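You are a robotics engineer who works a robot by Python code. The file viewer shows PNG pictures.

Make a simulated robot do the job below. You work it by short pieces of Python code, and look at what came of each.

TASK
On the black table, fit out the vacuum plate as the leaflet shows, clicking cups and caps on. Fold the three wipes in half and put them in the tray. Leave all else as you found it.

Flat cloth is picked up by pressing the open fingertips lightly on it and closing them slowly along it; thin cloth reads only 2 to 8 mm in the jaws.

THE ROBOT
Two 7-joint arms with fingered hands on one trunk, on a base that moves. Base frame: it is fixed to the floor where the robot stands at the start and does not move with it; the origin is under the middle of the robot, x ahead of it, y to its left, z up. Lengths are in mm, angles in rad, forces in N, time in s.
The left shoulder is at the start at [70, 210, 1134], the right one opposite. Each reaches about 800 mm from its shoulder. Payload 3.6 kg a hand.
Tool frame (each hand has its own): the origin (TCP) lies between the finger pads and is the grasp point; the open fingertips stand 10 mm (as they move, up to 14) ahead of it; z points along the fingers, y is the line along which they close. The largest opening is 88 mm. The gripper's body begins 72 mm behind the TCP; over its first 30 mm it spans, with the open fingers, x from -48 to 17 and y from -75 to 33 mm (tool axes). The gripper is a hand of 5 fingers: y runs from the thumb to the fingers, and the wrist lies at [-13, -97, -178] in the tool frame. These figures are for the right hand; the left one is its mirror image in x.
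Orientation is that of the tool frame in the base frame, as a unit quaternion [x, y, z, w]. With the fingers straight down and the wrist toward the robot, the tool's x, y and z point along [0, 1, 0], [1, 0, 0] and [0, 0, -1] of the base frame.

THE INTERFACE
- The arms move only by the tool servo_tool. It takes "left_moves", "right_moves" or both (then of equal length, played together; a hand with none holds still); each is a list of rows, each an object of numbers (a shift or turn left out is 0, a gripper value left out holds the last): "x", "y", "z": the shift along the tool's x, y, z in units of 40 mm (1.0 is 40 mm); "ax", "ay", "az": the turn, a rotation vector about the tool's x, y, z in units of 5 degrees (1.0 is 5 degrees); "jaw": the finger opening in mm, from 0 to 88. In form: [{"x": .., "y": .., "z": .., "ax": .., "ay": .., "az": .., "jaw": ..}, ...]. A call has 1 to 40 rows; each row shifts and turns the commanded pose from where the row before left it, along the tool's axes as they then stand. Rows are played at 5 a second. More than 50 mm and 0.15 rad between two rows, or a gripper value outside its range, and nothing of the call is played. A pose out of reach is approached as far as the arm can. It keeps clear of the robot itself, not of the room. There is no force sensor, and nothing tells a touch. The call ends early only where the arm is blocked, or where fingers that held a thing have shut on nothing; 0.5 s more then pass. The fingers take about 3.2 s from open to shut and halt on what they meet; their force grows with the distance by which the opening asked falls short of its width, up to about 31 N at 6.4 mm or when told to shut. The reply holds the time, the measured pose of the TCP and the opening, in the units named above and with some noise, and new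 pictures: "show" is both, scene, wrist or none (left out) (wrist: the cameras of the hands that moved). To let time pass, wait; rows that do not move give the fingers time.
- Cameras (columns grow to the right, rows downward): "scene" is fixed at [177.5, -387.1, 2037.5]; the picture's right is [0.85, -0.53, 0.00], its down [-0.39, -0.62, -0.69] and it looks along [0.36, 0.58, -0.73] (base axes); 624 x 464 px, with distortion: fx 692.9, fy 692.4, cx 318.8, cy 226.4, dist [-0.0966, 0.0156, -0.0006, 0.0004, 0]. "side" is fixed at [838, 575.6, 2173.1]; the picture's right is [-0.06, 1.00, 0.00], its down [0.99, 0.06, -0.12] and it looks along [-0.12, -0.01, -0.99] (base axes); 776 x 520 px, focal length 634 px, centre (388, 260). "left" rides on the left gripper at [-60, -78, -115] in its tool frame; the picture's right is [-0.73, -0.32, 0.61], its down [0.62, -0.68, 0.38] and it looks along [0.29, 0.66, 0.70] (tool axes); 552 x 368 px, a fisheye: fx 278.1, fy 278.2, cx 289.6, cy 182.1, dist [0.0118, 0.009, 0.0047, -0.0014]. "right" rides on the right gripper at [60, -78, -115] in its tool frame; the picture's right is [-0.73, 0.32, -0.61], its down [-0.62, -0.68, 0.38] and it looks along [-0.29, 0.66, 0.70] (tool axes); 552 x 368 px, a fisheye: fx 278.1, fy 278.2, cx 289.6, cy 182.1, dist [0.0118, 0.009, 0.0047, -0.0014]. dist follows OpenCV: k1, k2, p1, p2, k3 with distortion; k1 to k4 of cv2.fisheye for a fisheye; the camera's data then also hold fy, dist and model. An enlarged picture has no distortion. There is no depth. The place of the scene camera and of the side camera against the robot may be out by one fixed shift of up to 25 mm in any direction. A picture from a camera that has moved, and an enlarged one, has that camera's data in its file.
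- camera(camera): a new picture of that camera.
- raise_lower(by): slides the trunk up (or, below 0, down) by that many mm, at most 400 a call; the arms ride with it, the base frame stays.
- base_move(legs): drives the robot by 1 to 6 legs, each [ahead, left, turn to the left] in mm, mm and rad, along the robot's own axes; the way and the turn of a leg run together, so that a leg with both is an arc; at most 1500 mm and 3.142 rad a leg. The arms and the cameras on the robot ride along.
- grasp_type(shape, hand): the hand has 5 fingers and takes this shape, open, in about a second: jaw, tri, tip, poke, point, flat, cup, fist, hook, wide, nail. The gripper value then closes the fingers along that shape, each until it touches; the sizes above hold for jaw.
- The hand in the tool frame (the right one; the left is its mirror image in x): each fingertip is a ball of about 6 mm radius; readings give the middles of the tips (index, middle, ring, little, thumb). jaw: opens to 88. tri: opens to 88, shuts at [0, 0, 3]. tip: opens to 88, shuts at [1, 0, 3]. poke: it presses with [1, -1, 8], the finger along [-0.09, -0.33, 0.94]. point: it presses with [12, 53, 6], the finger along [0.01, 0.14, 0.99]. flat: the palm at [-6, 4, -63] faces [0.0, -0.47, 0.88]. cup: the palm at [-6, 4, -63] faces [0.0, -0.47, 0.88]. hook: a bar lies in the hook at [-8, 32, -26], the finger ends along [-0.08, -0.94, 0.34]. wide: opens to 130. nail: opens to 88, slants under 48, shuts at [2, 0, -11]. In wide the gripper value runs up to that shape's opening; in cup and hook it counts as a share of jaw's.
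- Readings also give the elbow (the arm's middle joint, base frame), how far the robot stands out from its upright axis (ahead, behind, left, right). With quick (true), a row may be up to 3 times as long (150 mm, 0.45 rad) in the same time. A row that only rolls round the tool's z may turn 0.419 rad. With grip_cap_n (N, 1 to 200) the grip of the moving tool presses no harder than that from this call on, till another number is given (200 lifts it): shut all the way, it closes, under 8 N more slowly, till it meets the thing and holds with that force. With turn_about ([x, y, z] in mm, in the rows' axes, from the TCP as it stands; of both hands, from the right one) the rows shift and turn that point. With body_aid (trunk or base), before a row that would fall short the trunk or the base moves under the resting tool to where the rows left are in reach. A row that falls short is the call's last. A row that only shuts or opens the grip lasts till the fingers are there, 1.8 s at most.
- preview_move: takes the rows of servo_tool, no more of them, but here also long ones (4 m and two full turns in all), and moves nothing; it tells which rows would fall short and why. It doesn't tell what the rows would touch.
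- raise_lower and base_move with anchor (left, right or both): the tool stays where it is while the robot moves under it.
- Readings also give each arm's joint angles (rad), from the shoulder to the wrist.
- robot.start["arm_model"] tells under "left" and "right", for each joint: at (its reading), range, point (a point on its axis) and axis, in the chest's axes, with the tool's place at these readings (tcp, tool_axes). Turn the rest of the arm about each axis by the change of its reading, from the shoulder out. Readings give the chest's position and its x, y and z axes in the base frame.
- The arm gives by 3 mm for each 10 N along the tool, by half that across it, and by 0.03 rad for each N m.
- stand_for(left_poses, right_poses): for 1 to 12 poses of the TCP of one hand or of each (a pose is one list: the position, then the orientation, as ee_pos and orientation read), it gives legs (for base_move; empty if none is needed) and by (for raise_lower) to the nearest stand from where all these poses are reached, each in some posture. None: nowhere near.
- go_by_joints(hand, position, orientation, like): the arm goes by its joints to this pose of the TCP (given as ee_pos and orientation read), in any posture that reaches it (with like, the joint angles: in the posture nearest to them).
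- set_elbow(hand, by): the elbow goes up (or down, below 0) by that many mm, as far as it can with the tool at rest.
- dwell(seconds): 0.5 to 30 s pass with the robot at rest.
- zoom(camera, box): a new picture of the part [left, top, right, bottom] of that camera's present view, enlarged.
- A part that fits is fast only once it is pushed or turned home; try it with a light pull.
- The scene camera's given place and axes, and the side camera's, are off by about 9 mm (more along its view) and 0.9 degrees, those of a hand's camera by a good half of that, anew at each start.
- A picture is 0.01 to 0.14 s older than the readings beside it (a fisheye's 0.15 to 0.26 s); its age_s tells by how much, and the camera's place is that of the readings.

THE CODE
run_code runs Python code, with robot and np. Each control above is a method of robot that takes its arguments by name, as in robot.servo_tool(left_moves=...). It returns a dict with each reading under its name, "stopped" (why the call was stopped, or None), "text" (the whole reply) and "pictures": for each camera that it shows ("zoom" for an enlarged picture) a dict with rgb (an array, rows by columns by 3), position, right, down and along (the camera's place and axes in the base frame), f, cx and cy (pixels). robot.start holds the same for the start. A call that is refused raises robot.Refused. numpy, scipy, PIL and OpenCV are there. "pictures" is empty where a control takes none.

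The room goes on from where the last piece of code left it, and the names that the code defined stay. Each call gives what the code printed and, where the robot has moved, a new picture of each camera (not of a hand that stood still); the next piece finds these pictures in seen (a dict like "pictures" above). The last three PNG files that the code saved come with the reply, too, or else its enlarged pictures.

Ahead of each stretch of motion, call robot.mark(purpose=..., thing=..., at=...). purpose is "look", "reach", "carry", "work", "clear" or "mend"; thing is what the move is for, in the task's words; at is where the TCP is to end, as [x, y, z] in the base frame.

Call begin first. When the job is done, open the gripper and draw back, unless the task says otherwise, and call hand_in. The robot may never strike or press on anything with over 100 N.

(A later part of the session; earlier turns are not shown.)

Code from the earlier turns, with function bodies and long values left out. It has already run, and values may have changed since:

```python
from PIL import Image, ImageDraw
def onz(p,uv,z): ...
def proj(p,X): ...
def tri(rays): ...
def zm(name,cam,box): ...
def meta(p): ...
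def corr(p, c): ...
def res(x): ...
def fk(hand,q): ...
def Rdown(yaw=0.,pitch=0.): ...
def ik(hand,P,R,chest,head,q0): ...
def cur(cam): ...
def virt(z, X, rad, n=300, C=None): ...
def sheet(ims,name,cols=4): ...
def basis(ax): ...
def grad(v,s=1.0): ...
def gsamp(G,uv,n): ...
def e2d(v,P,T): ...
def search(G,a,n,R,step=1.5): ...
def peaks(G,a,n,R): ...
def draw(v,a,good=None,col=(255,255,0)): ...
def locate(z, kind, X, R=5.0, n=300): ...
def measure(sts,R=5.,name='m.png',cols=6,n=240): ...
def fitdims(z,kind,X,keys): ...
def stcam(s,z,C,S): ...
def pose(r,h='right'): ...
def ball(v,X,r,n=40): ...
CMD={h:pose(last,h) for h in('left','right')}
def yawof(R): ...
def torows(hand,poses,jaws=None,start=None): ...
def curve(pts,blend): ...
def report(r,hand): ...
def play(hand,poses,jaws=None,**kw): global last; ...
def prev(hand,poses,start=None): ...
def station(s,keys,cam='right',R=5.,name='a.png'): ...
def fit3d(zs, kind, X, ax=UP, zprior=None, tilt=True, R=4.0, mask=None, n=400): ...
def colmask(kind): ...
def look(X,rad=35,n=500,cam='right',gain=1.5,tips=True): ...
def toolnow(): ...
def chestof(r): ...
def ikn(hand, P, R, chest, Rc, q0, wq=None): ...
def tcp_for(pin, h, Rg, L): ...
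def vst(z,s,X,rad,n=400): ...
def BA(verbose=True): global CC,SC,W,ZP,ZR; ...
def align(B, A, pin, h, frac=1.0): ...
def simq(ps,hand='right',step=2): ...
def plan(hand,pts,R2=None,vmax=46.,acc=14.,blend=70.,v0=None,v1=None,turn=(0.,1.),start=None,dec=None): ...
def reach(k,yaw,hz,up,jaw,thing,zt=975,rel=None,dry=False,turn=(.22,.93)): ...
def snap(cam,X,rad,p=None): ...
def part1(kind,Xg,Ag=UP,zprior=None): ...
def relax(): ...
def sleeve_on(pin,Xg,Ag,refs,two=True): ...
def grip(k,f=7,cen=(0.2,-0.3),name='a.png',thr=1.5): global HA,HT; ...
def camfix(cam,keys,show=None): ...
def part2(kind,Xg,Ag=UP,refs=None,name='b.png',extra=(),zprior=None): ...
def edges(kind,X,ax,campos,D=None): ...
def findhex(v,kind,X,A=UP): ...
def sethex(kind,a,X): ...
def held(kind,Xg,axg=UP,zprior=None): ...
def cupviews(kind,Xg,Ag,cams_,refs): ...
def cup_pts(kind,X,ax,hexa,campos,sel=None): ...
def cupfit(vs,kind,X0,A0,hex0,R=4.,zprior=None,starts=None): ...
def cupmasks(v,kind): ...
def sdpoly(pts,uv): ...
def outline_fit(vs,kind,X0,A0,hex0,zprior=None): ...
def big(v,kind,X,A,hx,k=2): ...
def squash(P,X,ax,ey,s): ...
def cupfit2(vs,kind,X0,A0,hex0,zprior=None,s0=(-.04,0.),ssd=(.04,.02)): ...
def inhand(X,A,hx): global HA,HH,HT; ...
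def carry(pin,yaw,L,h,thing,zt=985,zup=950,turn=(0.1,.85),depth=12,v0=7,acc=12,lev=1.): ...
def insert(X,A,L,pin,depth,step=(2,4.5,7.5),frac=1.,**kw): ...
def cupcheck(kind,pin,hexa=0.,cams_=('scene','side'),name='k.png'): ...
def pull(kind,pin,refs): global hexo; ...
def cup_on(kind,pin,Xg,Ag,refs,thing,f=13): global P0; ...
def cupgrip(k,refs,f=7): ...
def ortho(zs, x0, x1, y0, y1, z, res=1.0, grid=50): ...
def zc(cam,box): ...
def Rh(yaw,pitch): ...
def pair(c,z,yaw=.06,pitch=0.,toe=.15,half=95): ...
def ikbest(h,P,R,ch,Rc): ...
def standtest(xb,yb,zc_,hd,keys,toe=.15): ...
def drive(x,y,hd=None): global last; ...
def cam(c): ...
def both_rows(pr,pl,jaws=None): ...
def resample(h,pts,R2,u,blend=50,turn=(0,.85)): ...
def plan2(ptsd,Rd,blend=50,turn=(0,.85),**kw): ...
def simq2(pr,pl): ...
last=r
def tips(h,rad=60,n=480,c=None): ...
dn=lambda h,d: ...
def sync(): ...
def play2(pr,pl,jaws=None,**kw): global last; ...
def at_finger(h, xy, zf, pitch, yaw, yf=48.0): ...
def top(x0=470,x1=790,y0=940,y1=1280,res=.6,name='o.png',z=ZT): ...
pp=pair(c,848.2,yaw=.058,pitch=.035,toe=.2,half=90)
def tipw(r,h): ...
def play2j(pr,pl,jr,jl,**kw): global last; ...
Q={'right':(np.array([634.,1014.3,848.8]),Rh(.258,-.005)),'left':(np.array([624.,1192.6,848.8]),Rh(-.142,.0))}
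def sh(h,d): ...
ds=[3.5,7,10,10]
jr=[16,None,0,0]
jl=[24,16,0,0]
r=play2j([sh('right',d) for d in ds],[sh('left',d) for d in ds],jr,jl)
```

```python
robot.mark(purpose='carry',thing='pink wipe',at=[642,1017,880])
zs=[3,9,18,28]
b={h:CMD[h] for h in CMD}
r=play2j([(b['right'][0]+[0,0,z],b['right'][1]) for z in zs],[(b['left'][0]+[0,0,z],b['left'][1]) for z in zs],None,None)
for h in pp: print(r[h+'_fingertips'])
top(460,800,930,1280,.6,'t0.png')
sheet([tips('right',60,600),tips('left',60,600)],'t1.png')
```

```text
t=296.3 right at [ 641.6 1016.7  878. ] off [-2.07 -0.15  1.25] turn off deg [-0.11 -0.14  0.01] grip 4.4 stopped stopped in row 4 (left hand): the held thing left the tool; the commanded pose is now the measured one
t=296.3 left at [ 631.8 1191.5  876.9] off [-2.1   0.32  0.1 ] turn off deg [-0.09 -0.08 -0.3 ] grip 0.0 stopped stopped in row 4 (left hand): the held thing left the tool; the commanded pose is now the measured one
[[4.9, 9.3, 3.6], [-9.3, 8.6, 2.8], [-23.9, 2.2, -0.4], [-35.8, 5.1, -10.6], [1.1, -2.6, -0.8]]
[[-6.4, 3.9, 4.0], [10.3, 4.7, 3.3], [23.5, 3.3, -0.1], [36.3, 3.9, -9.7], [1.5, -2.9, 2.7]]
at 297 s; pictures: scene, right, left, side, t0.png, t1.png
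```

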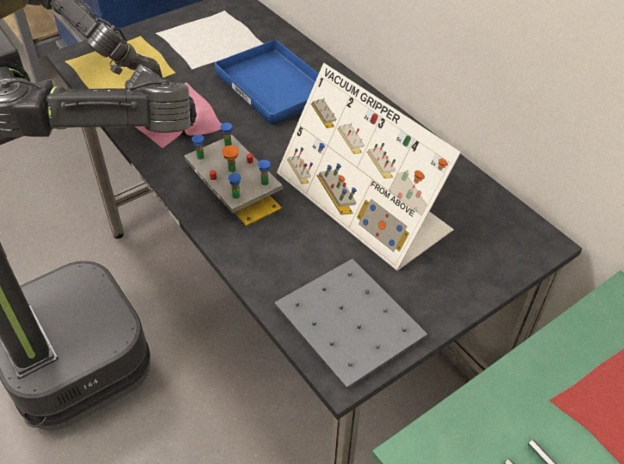

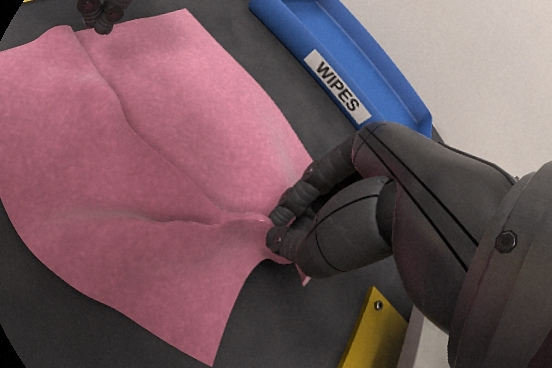

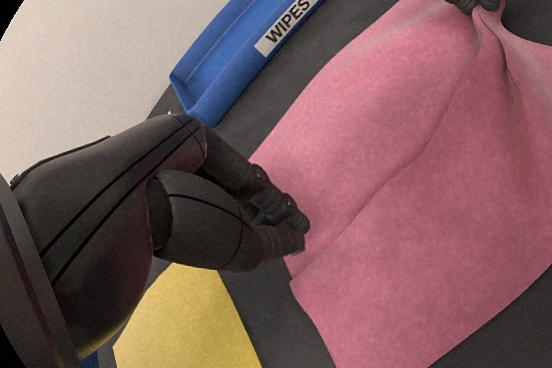

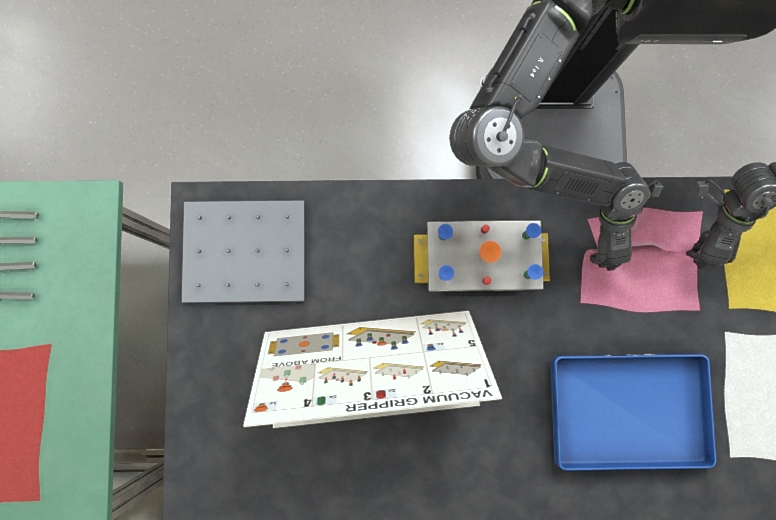

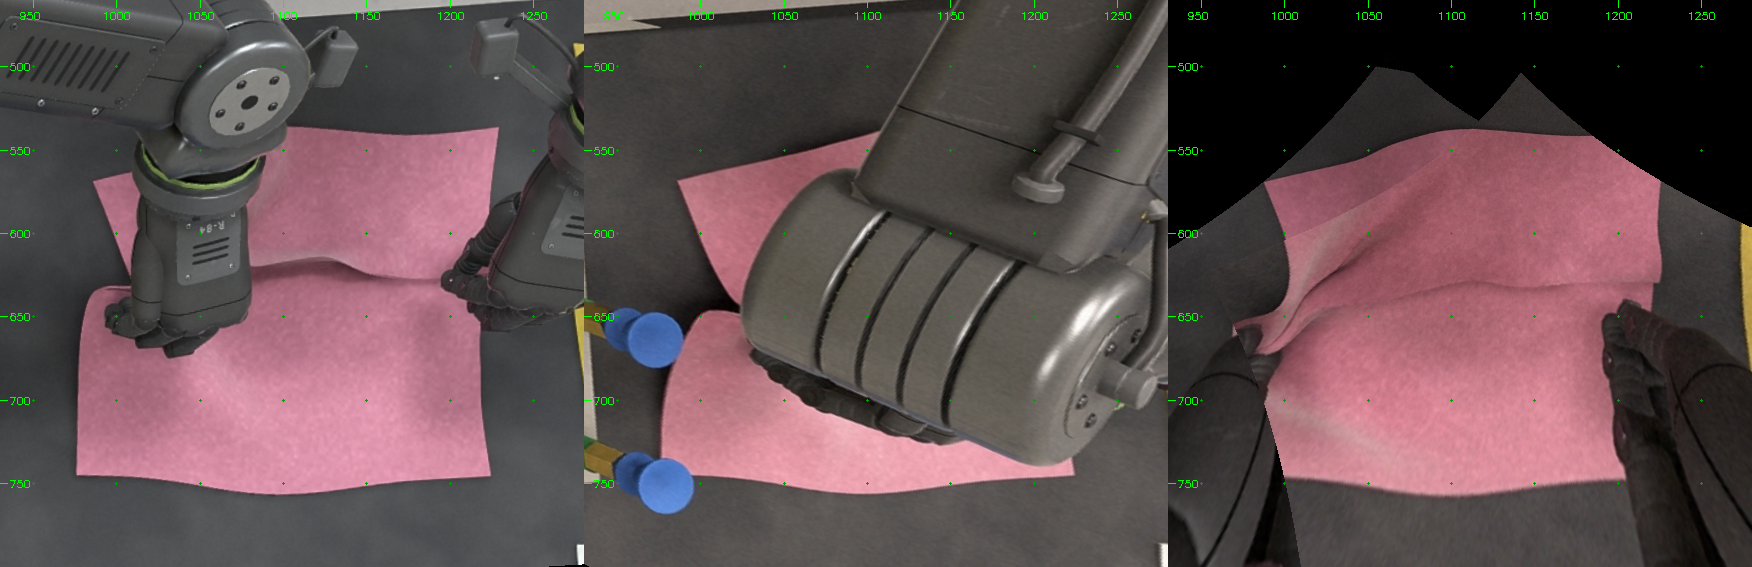

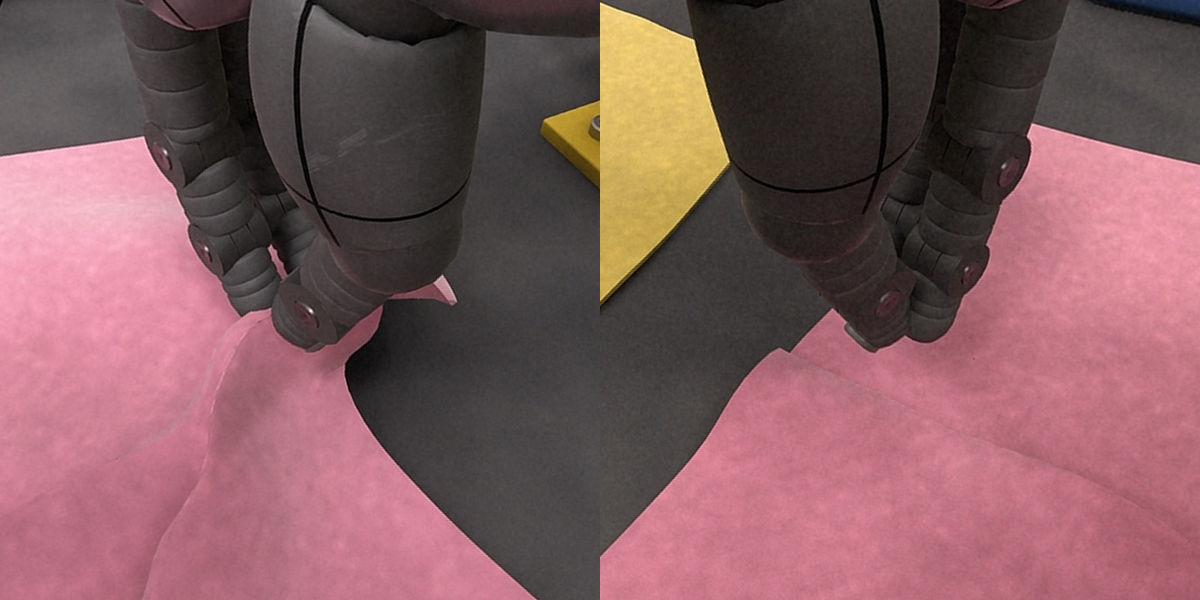

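```python
robot.mark(purpose='mend',thing='pink wipe',at=[704,1184,848])
R=Rh(-.142,-.03)
ps=plan('left',[np.array([660,1190,866.]),np.array([661,1190,848.3])],R,vmax=20,acc=8,v1=3,dec=5,blend=12)
P0=ps[-1][0]
for a in [4,12,22,32,39,42]: ps.append((P0+np.array([a,-6*(a/42)**2,0]),R))
r=play('left',ps)
print(tipw(r,'left'))
top(460,820,930,1280,.6,'t0.png')
```

```text
t=299.2 left at [ 702.9 1184.4  849.5] off [-0.1  0.4  1.2] turn off deg [-0.21 -0.16  0.11] grip 0.0 stopped None
[[ 701.2 1179.1  847. ]
 [ 707.1 1194.   847.4]
 [ 704.9 1207.1  849.5]
 [ 708.8 1220.   859.2]
 [ 707.2 1184.7  847.8]]
at 300 s; pictures: scene, left, side, t0.png
```

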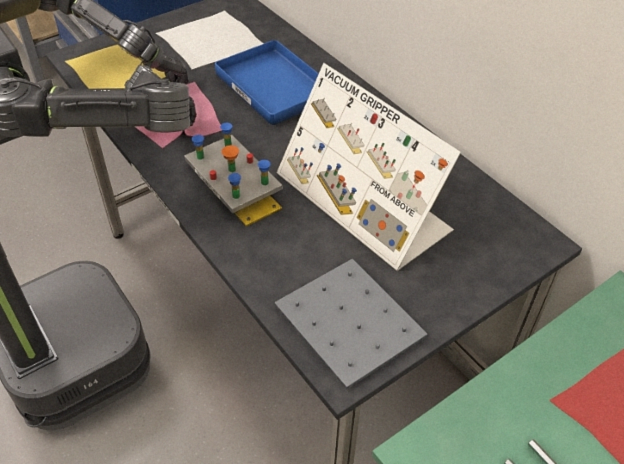

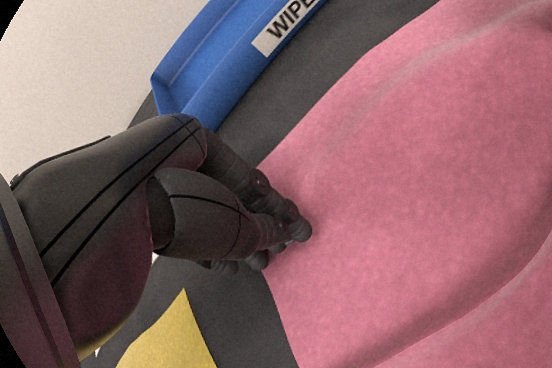

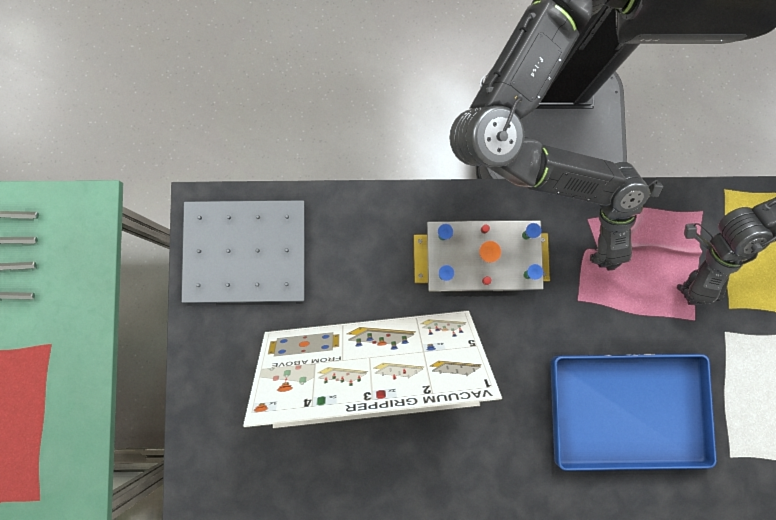

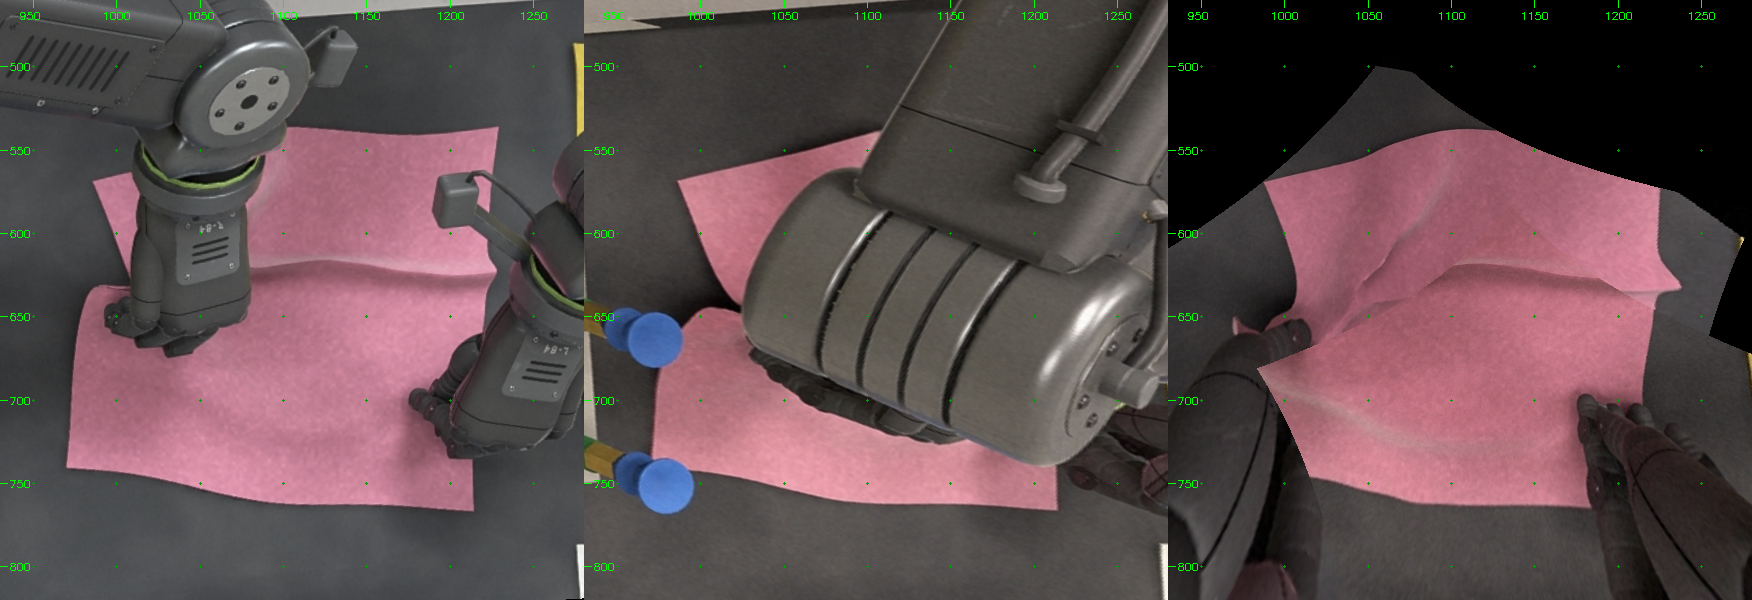

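```python
P0=CMD['left'][0].copy(); P0[2]=846.3
ps=[(P0,R)]
for a in [3,9,16,22,25]: ps.append((P0+np.array([a,-.2*a,0]),R))
r=play('left',ps)
print(tipw(r,'left'))
top(460,820,930,1280,.6,'t0.png')
```

```text
t=303.4 left at [ 727.  1178.7  849. ] off [-1.  -0.3  2.7] turn off deg [-0.21 -0.16  0.11] grip 0.0 stopped None
[[ 724.7 1173.2  847.2]
 [ 730.5 1187.9  846.4]
 [ 729.  1201.4  849. ]
 [ 732.9 1214.3  858.7]
 [ 730.7 1179.8  847.2]]
at 303 s; pictures: scene, left, side, t0.png
```

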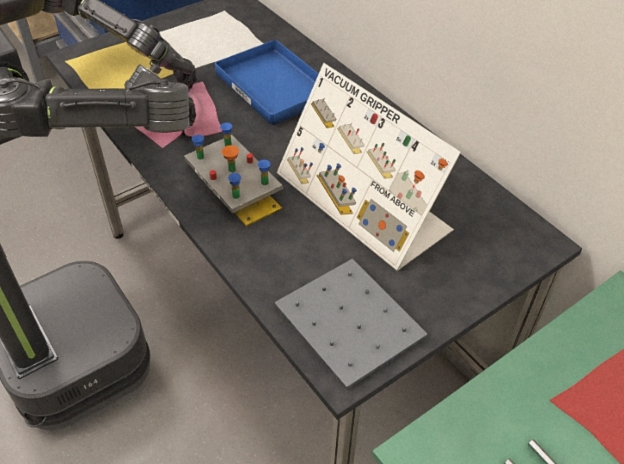

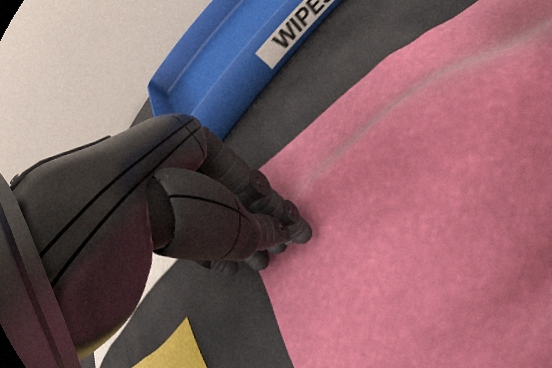

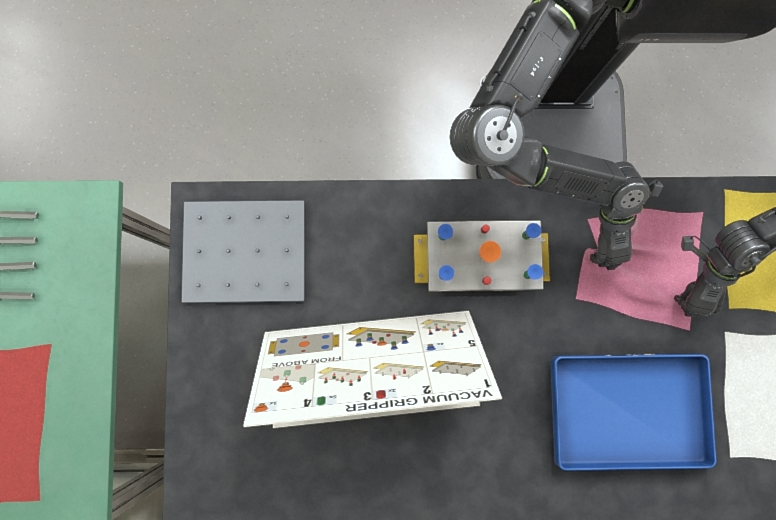

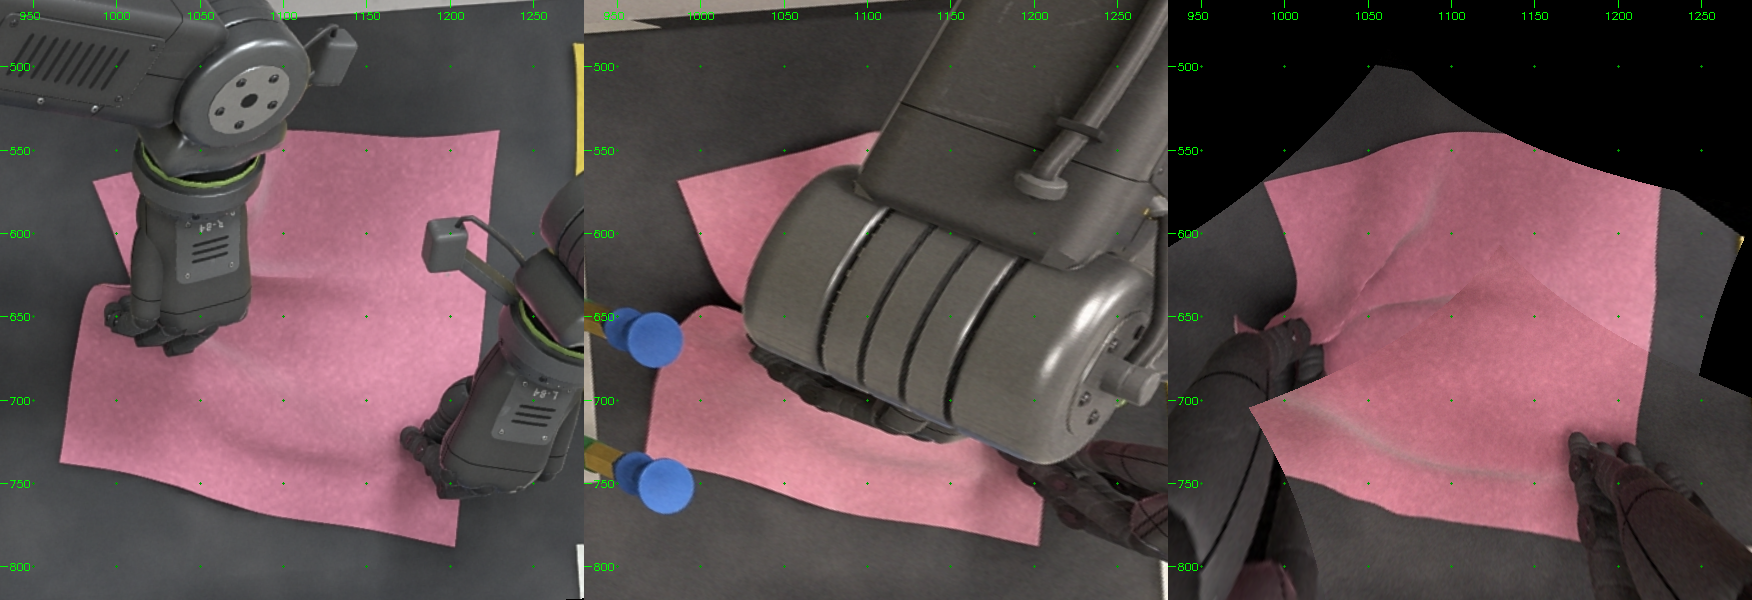

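```python
robot.mark(purpose='reach',thing='pink wipe',at=[657,1184,846])
R=Rh(-.12,.015); P0=CMD['left'][0].copy(); T=np.array([657.,1184,846.2])
ps=plan('left',[P0+[0,0,14],T+[6,0,20],T],R,vmax=22,acc=8,v1=3,dec=4,blend=12)
print(len(ps),[p.round() for p,_ in ps])
r=play('left',ps,[None]+[38]*(len(ps)-1))
print(r['left_fingertips']); print(tipw(r,'left'))
top(460,820,930,1280,.6,'t0.png')
```

```text
8 [array([ 728., 1179.,  854.]), array([ 717., 1180.,  861.]), array([ 696., 1181.,  863.]), array([ 679., 1183.,  865.]), array([ 665., 1184.,  863.]), array([ 660., 1184.,  855.]), array([ 658., 1184.,  849.]), array([ 657., 1184.,  846.])]
t=305.5 left at [ 657.9 1183.3  850.5] off [ 0.9 -0.7  4.3] turn off deg [ 0.05 -0.12 -0.26] grip 37.8 stopped None
[[-5.3, 24.2, 2.4], [10.6, 25.4, 3.0], [23.3, 25.5, 1.3], [37.0, 27.0, -9.9], [-0.5, -25.8, 1.2]]
[[ 681.3 1175.   848.5]
 [ 684.5 1190.7  847.9]
 [ 686.1 1203.3  849.7]
 [ 689.1 1216.7  860.9]
 [ 632.3 1186.   848.9]]
at 306 s; pictures: scene, left, side, t0.png
```

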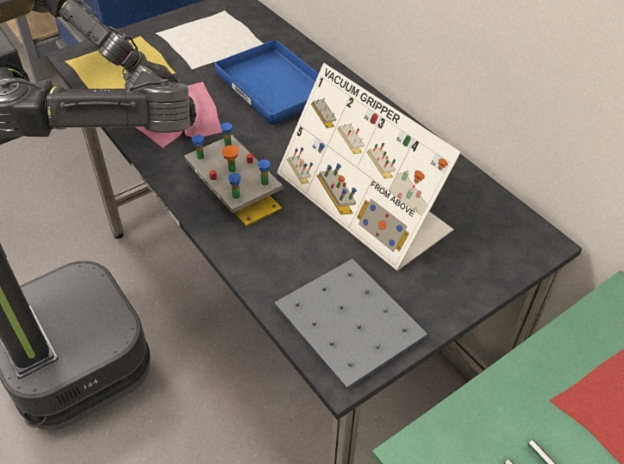

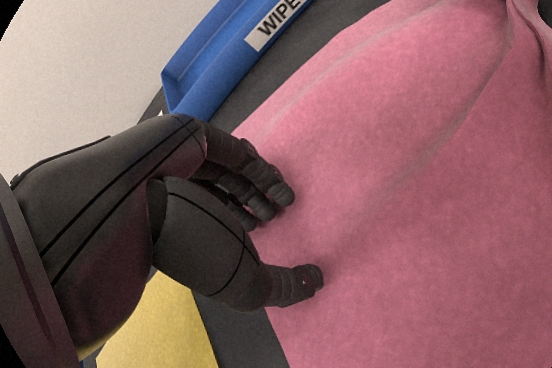

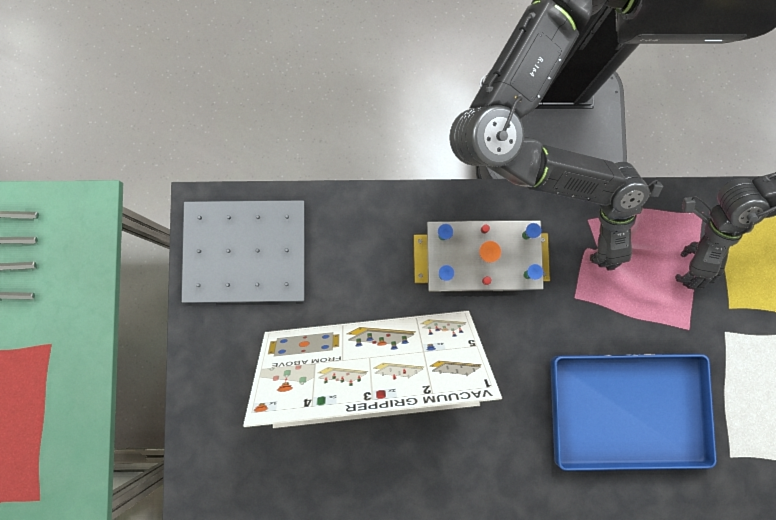

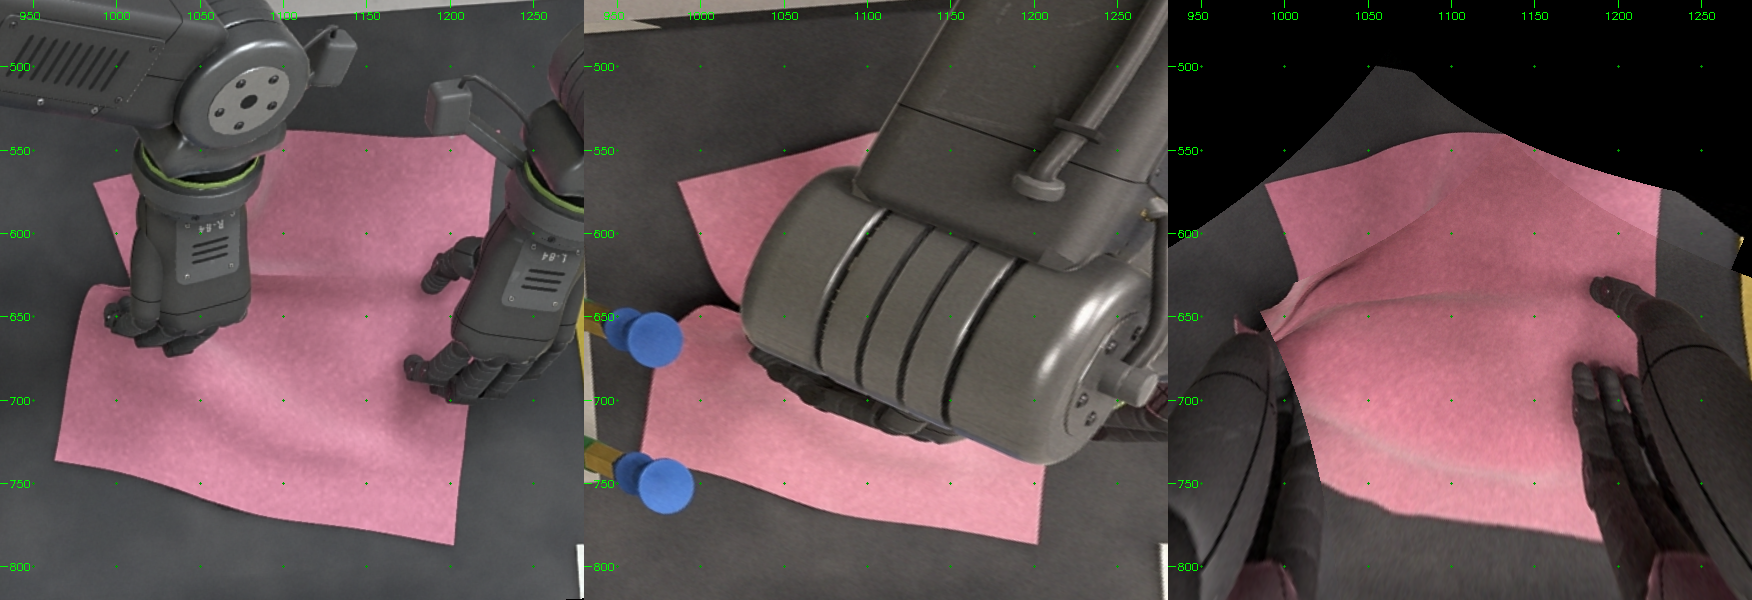

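```python
robot.mark(purpose='work',thing='pink wipe',at=[657,1184,847])
r=play('left',[CMD['left']],[0])
print(r['left_fingertips']); print(tipw(r,'left'))
top(460,820,930,1280,.6,'t0.png')
sheet([tips('right',60,600),tips('left',60,600)],'t1.png')
```

```text
t=308.8 left at [ 657.7 1183.3  850.2] off [ 0.7 -0.7  4. ] turn off deg [ 0.02 -0.6  -0.34] grip 1.1 stopped stopped in row 1 (left hand): the held thing left the tool; the commanded pose is now the measured one
clock: 308.8
left_ee_pos: [657.7, 1183.3, 850.2]
left_orientation: [0.75, 0.661, 0.009, 0.009]
left_grip_width: 1.1
left_shape: jaw
left_fingertips: [[-5.4, -0.5, 2.3], [9.3, 19.0, 2.7], [23.6, -1.9, -0.1], [34.8, 0.0, -10.3], [3.7, -0.5, 2.2]]
left_joint angles: [1.295, 0.679, -1.765, 1.948, 0.539, -1.112, 1.395]
left_elbow: [448.0, 1467.0, 1109.0]
right_ee_pos: [641.2, 1016.5, 877.9]
right_orientation: [0.61, 0.792, -0.002, 0.0]
right_grip_width: 4.4
right_shape: jaw
right_fingertips: [[4.4, 9.3, 4.0], [-9.3, 8.6, 2.8], [-23.9, 2.2, -0.4], [-35.8, 5.1, -10.6], [1.1, -2.6, -0.8]]
right_joint angles: [1.576, 0.649, -2.018, 2.077, -2.499, 1.089, -1.559]
right_elbow: [509.9, 714.0, 1173.0]
left joints allow a turn about the tool's z of: [0.698, -2.094]
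trunk travel left (down, up): [-720.0, 220.0]
robot x, y, heading: [158.7, 1068.0, 0.06]
stands out: [560.0, 270.0, 450.0, 450.0]
chest position: [159.7, 1067.3, 1184.2]
chest axes: [[0.998, 0.0635, -0.0022], [-0.0635, 0.998, 0.0], [0.0022, 0.0001, 1.0]]
stopped in row 1 (left hand): the held thing left the tool; the commanded pose is now the measured one
[[-5.4, -0.5, 2.3], [9.3, 19.0, 2.7], [23.6, -1.9, -0.1], [34.8, 0.0, -10.3], [3.7, -0.5, 2.2]]
[[ 656.6 1178.   847.9]
 [ 677.8 1190.1  848. ]
 [ 658.8 1207.   850.3]
 [ 661.8 1217.8  860.6]
 [ 657.7 1187.   848. ]]
at 309 s; pictures: scene, left, side, t0.png, t1.png
```

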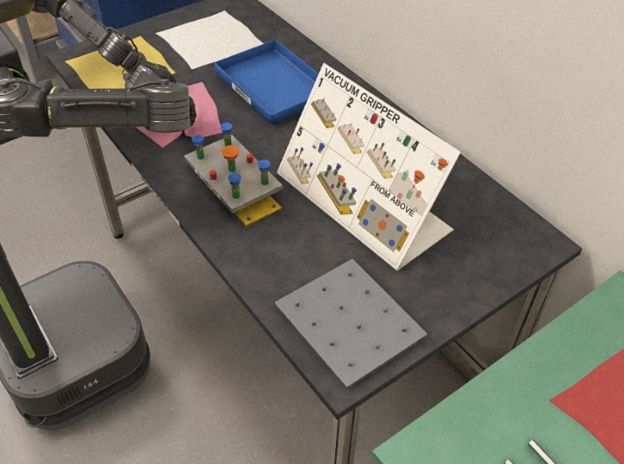

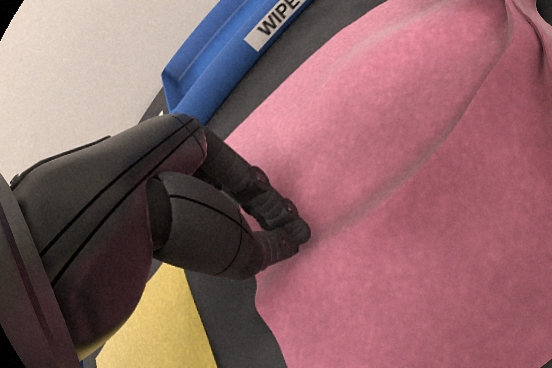

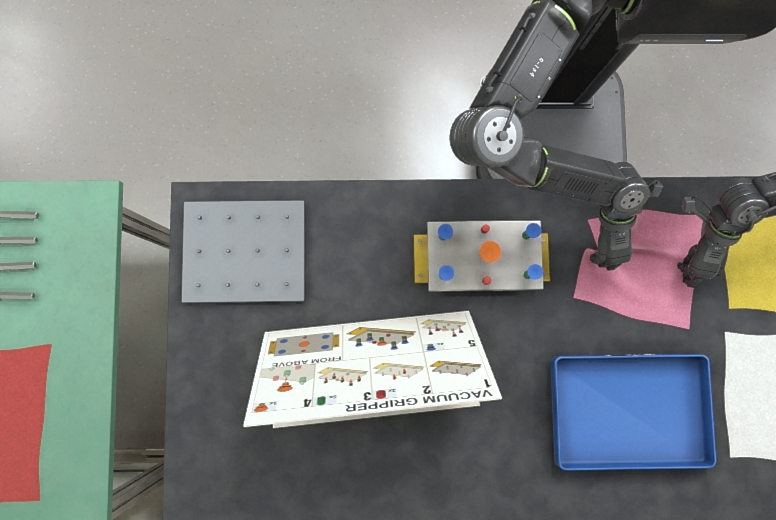

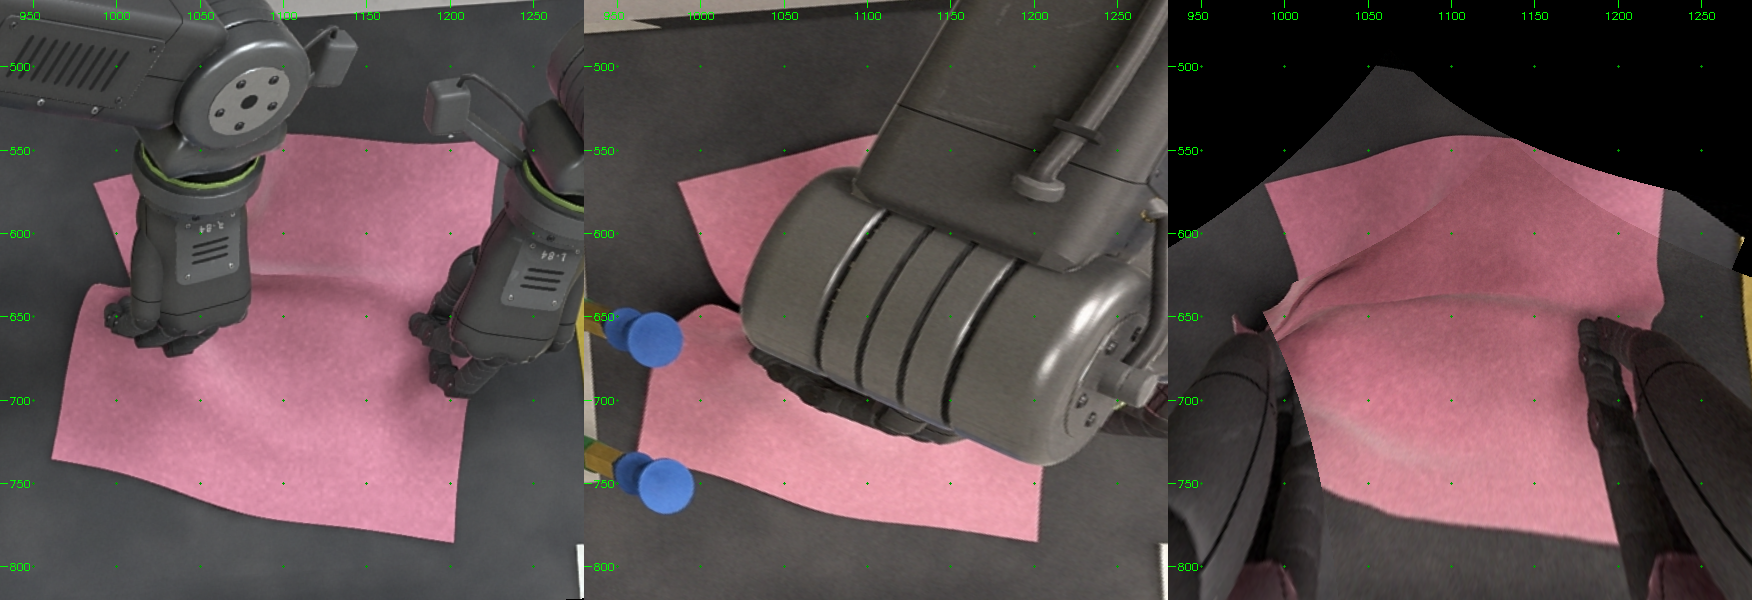

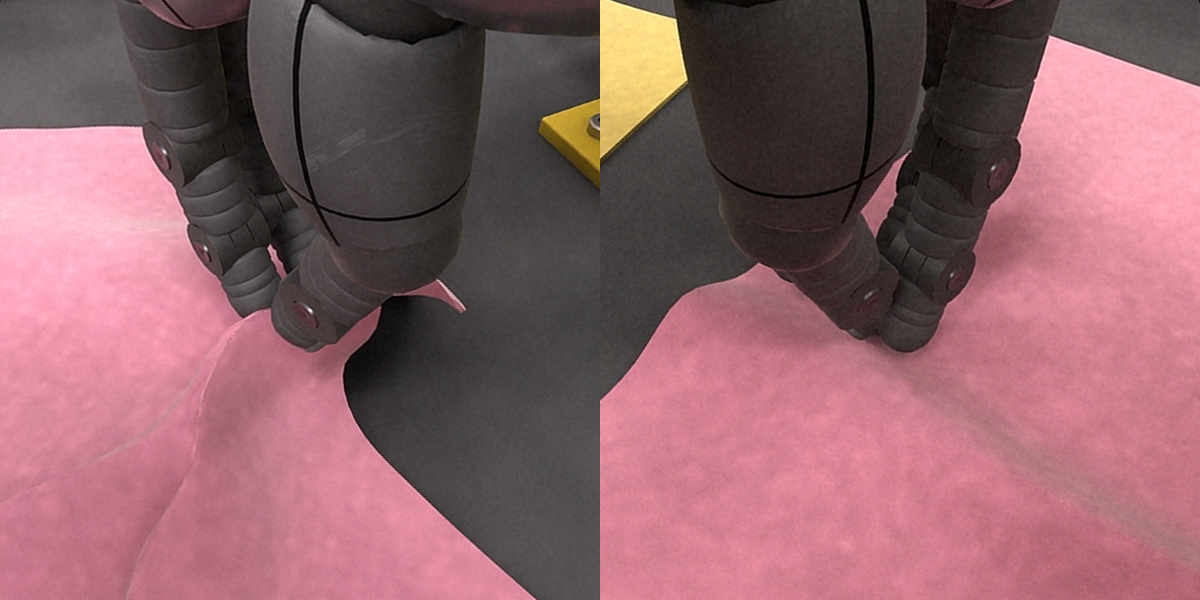

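```python
robot.mark(purpose='mend',thing='pink wipe',at=[690,1180,849])
R=Rh(-.12,.09); th=np.array([0,-34,1.5]); T=np.array([636.,1185,845.0])-R@th; print(T)
P0=CMD['left'][0].copy()
ps=[(P0+[0,0,6],CMD['left'][1]),(P0+[1,0,15],Rh(-.12,.03)),(P0+[5,0,18],Rh(-.12,.06)),(T+[0,0,16],R),(T+[0,0,13],R),(T+[0,0,8],R),(T+[0,0,3],R),(T,R)]
js=[None,56,56,56,56,56,56,56]
r=play('left',ps,js)
print(r['left_fingertips']); print(tipw(r,'left'))
sheet([tips('left',70,700)],'t1.png')
```

```text
[ 669.49 1180.96  849.55]
t=310.8 left at [ 670.9 1180.3  853.8] off [ 1.41 -0.66  4.25] turn off deg [ 0.12 -0.7  -0.26] grip 55.9 stopped None
[[-5.2, 34.5, 2.8], [8.9, 34.4, 3.3], [22.6, 34.0, 0.1], [36.6, 35.1, -10.8], [0.5, -34.5, 3.1]]
[[ 704.6 1170.8  854.5]
 [ 706.3 1184.8  854. ]
 [ 707.3 1198.5  857.2]
 [ 709.  1212.4  868.2]
 [ 637.2 1185.   847.2]]
at 311 s; pictures: scene, left, side, t1.png
```

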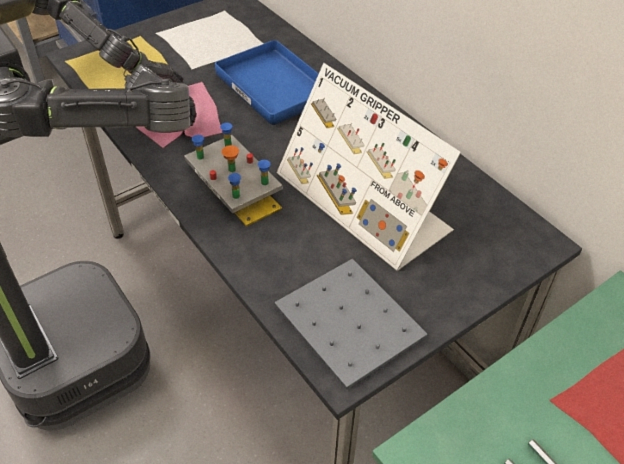

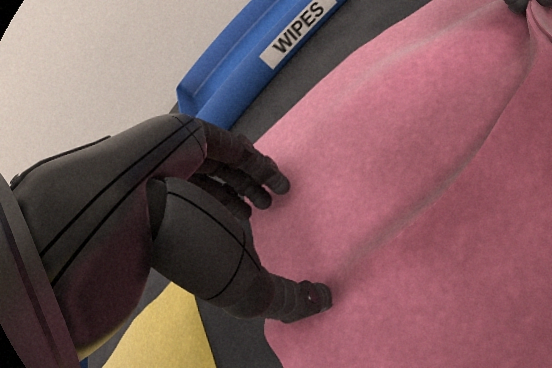

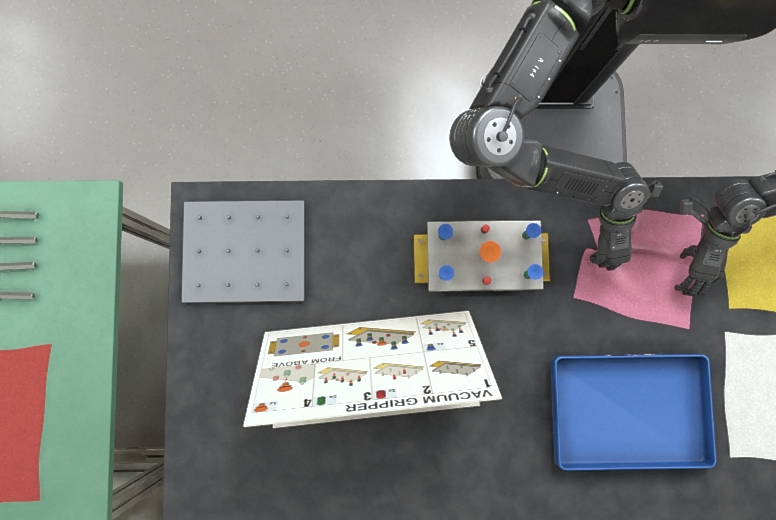

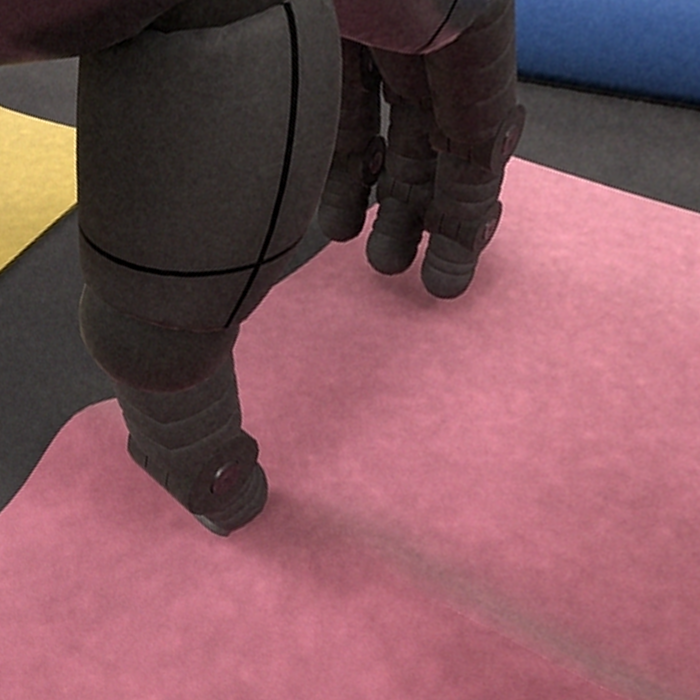

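```python
e=np.array([np.cos(-.12),np.sin(-.12),0]); T0=CMD['left'][0]+[0,0,1.]
ps=[(T0+e*a,R) for a in [3,8,13,18,22]]
r=play('left',ps)
print(r['left_fingertips']); print(tipw(r,'left'))
top(460,820,930,1280,.6,'t0.png')
sheet([tips('left',70,700)],'t1.png')
```

```text
t=312.3 left at [ 692.6 1177.4  853.7] off [ 1.27 -0.93  3.15] turn off deg [ 0.12 -0.7  -0.26] grip 53.7 stopped None
[[-5.2, 34.5, 2.8], [8.9, 34.4, 3.3], [22.6, 34.0, 0.1], [36.6, 35.1, -10.8], [-0.6, -33.2, 2.3]]
[[ 726.3 1167.9  854.4]
 [ 728.  1181.9  853.9]
 [ 729.  1195.6  857.1]
 [ 730.7 1209.5  868.1]
 [ 660.  1180.9  848. ]]
at 312 s; pictures: scene, left, side, t0.png, t1.png
```

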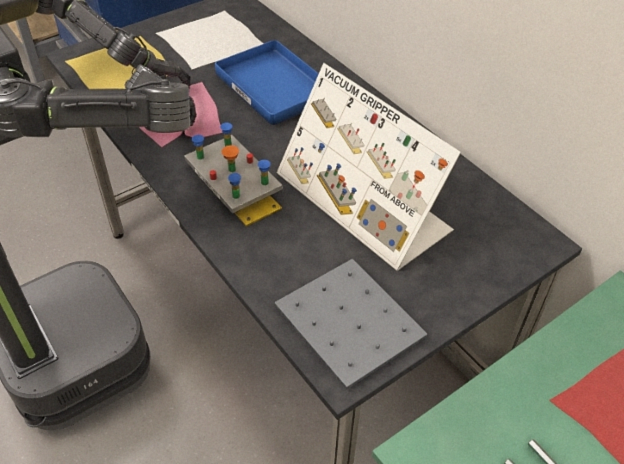

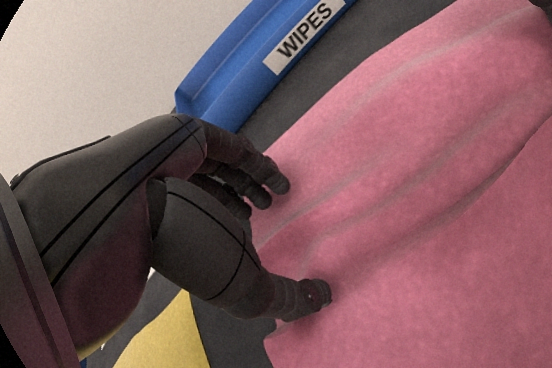

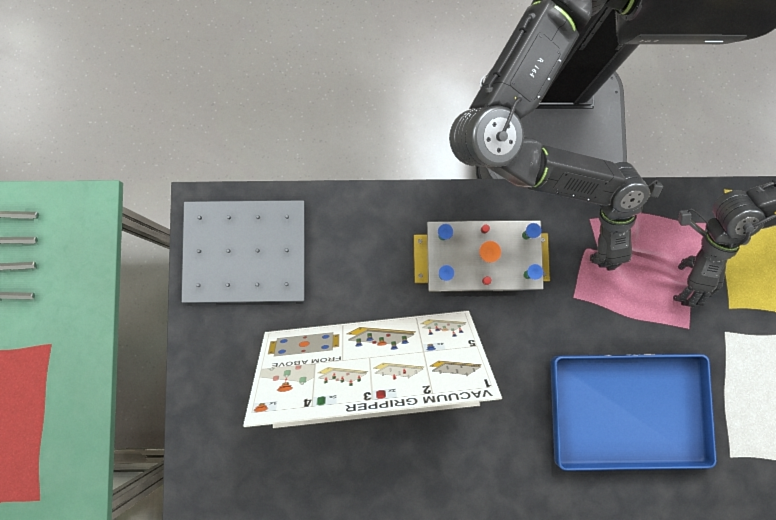

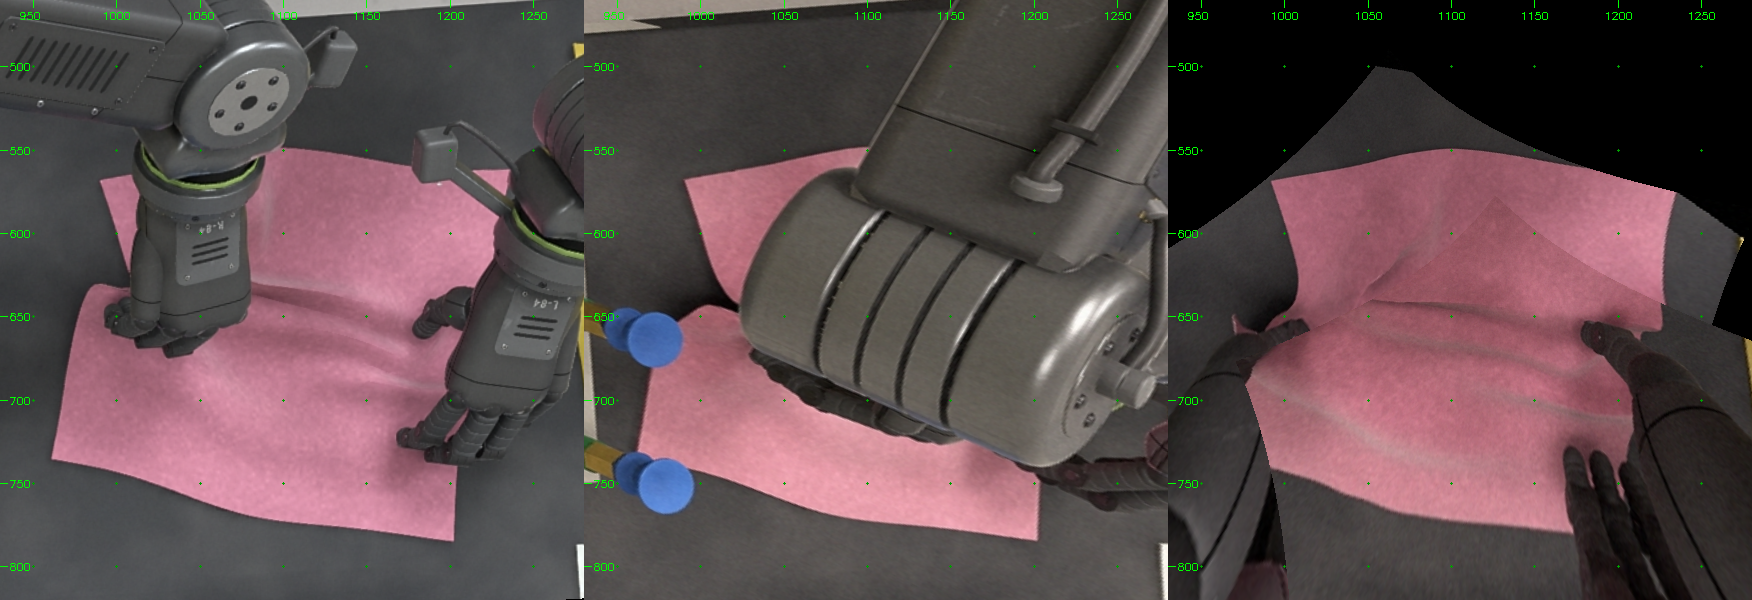

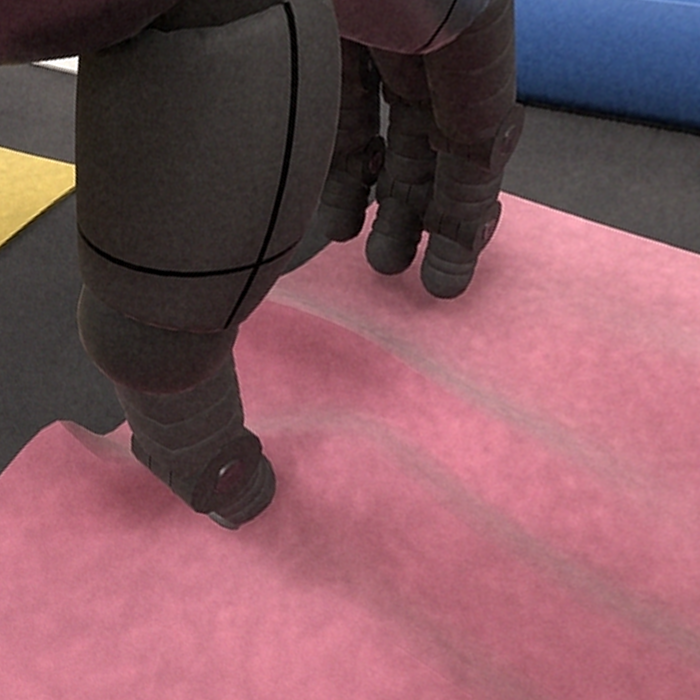

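```python
Pc=np.array([685,1185,850.])
ims=[]
for c_ in ['right','scene','side']:
    try:
        z=snap(c_,Pc,80); ims.append(virt(z,Pc,70,600)['rgb'])
    except Exception as ex: print(c_,ex)
sheet(ims,'t1.png')
Image.fromarray(cam('right')['rgb']).save('t2.png')
```

```text
at 312 s; pictures: t1.png, t2.png
```

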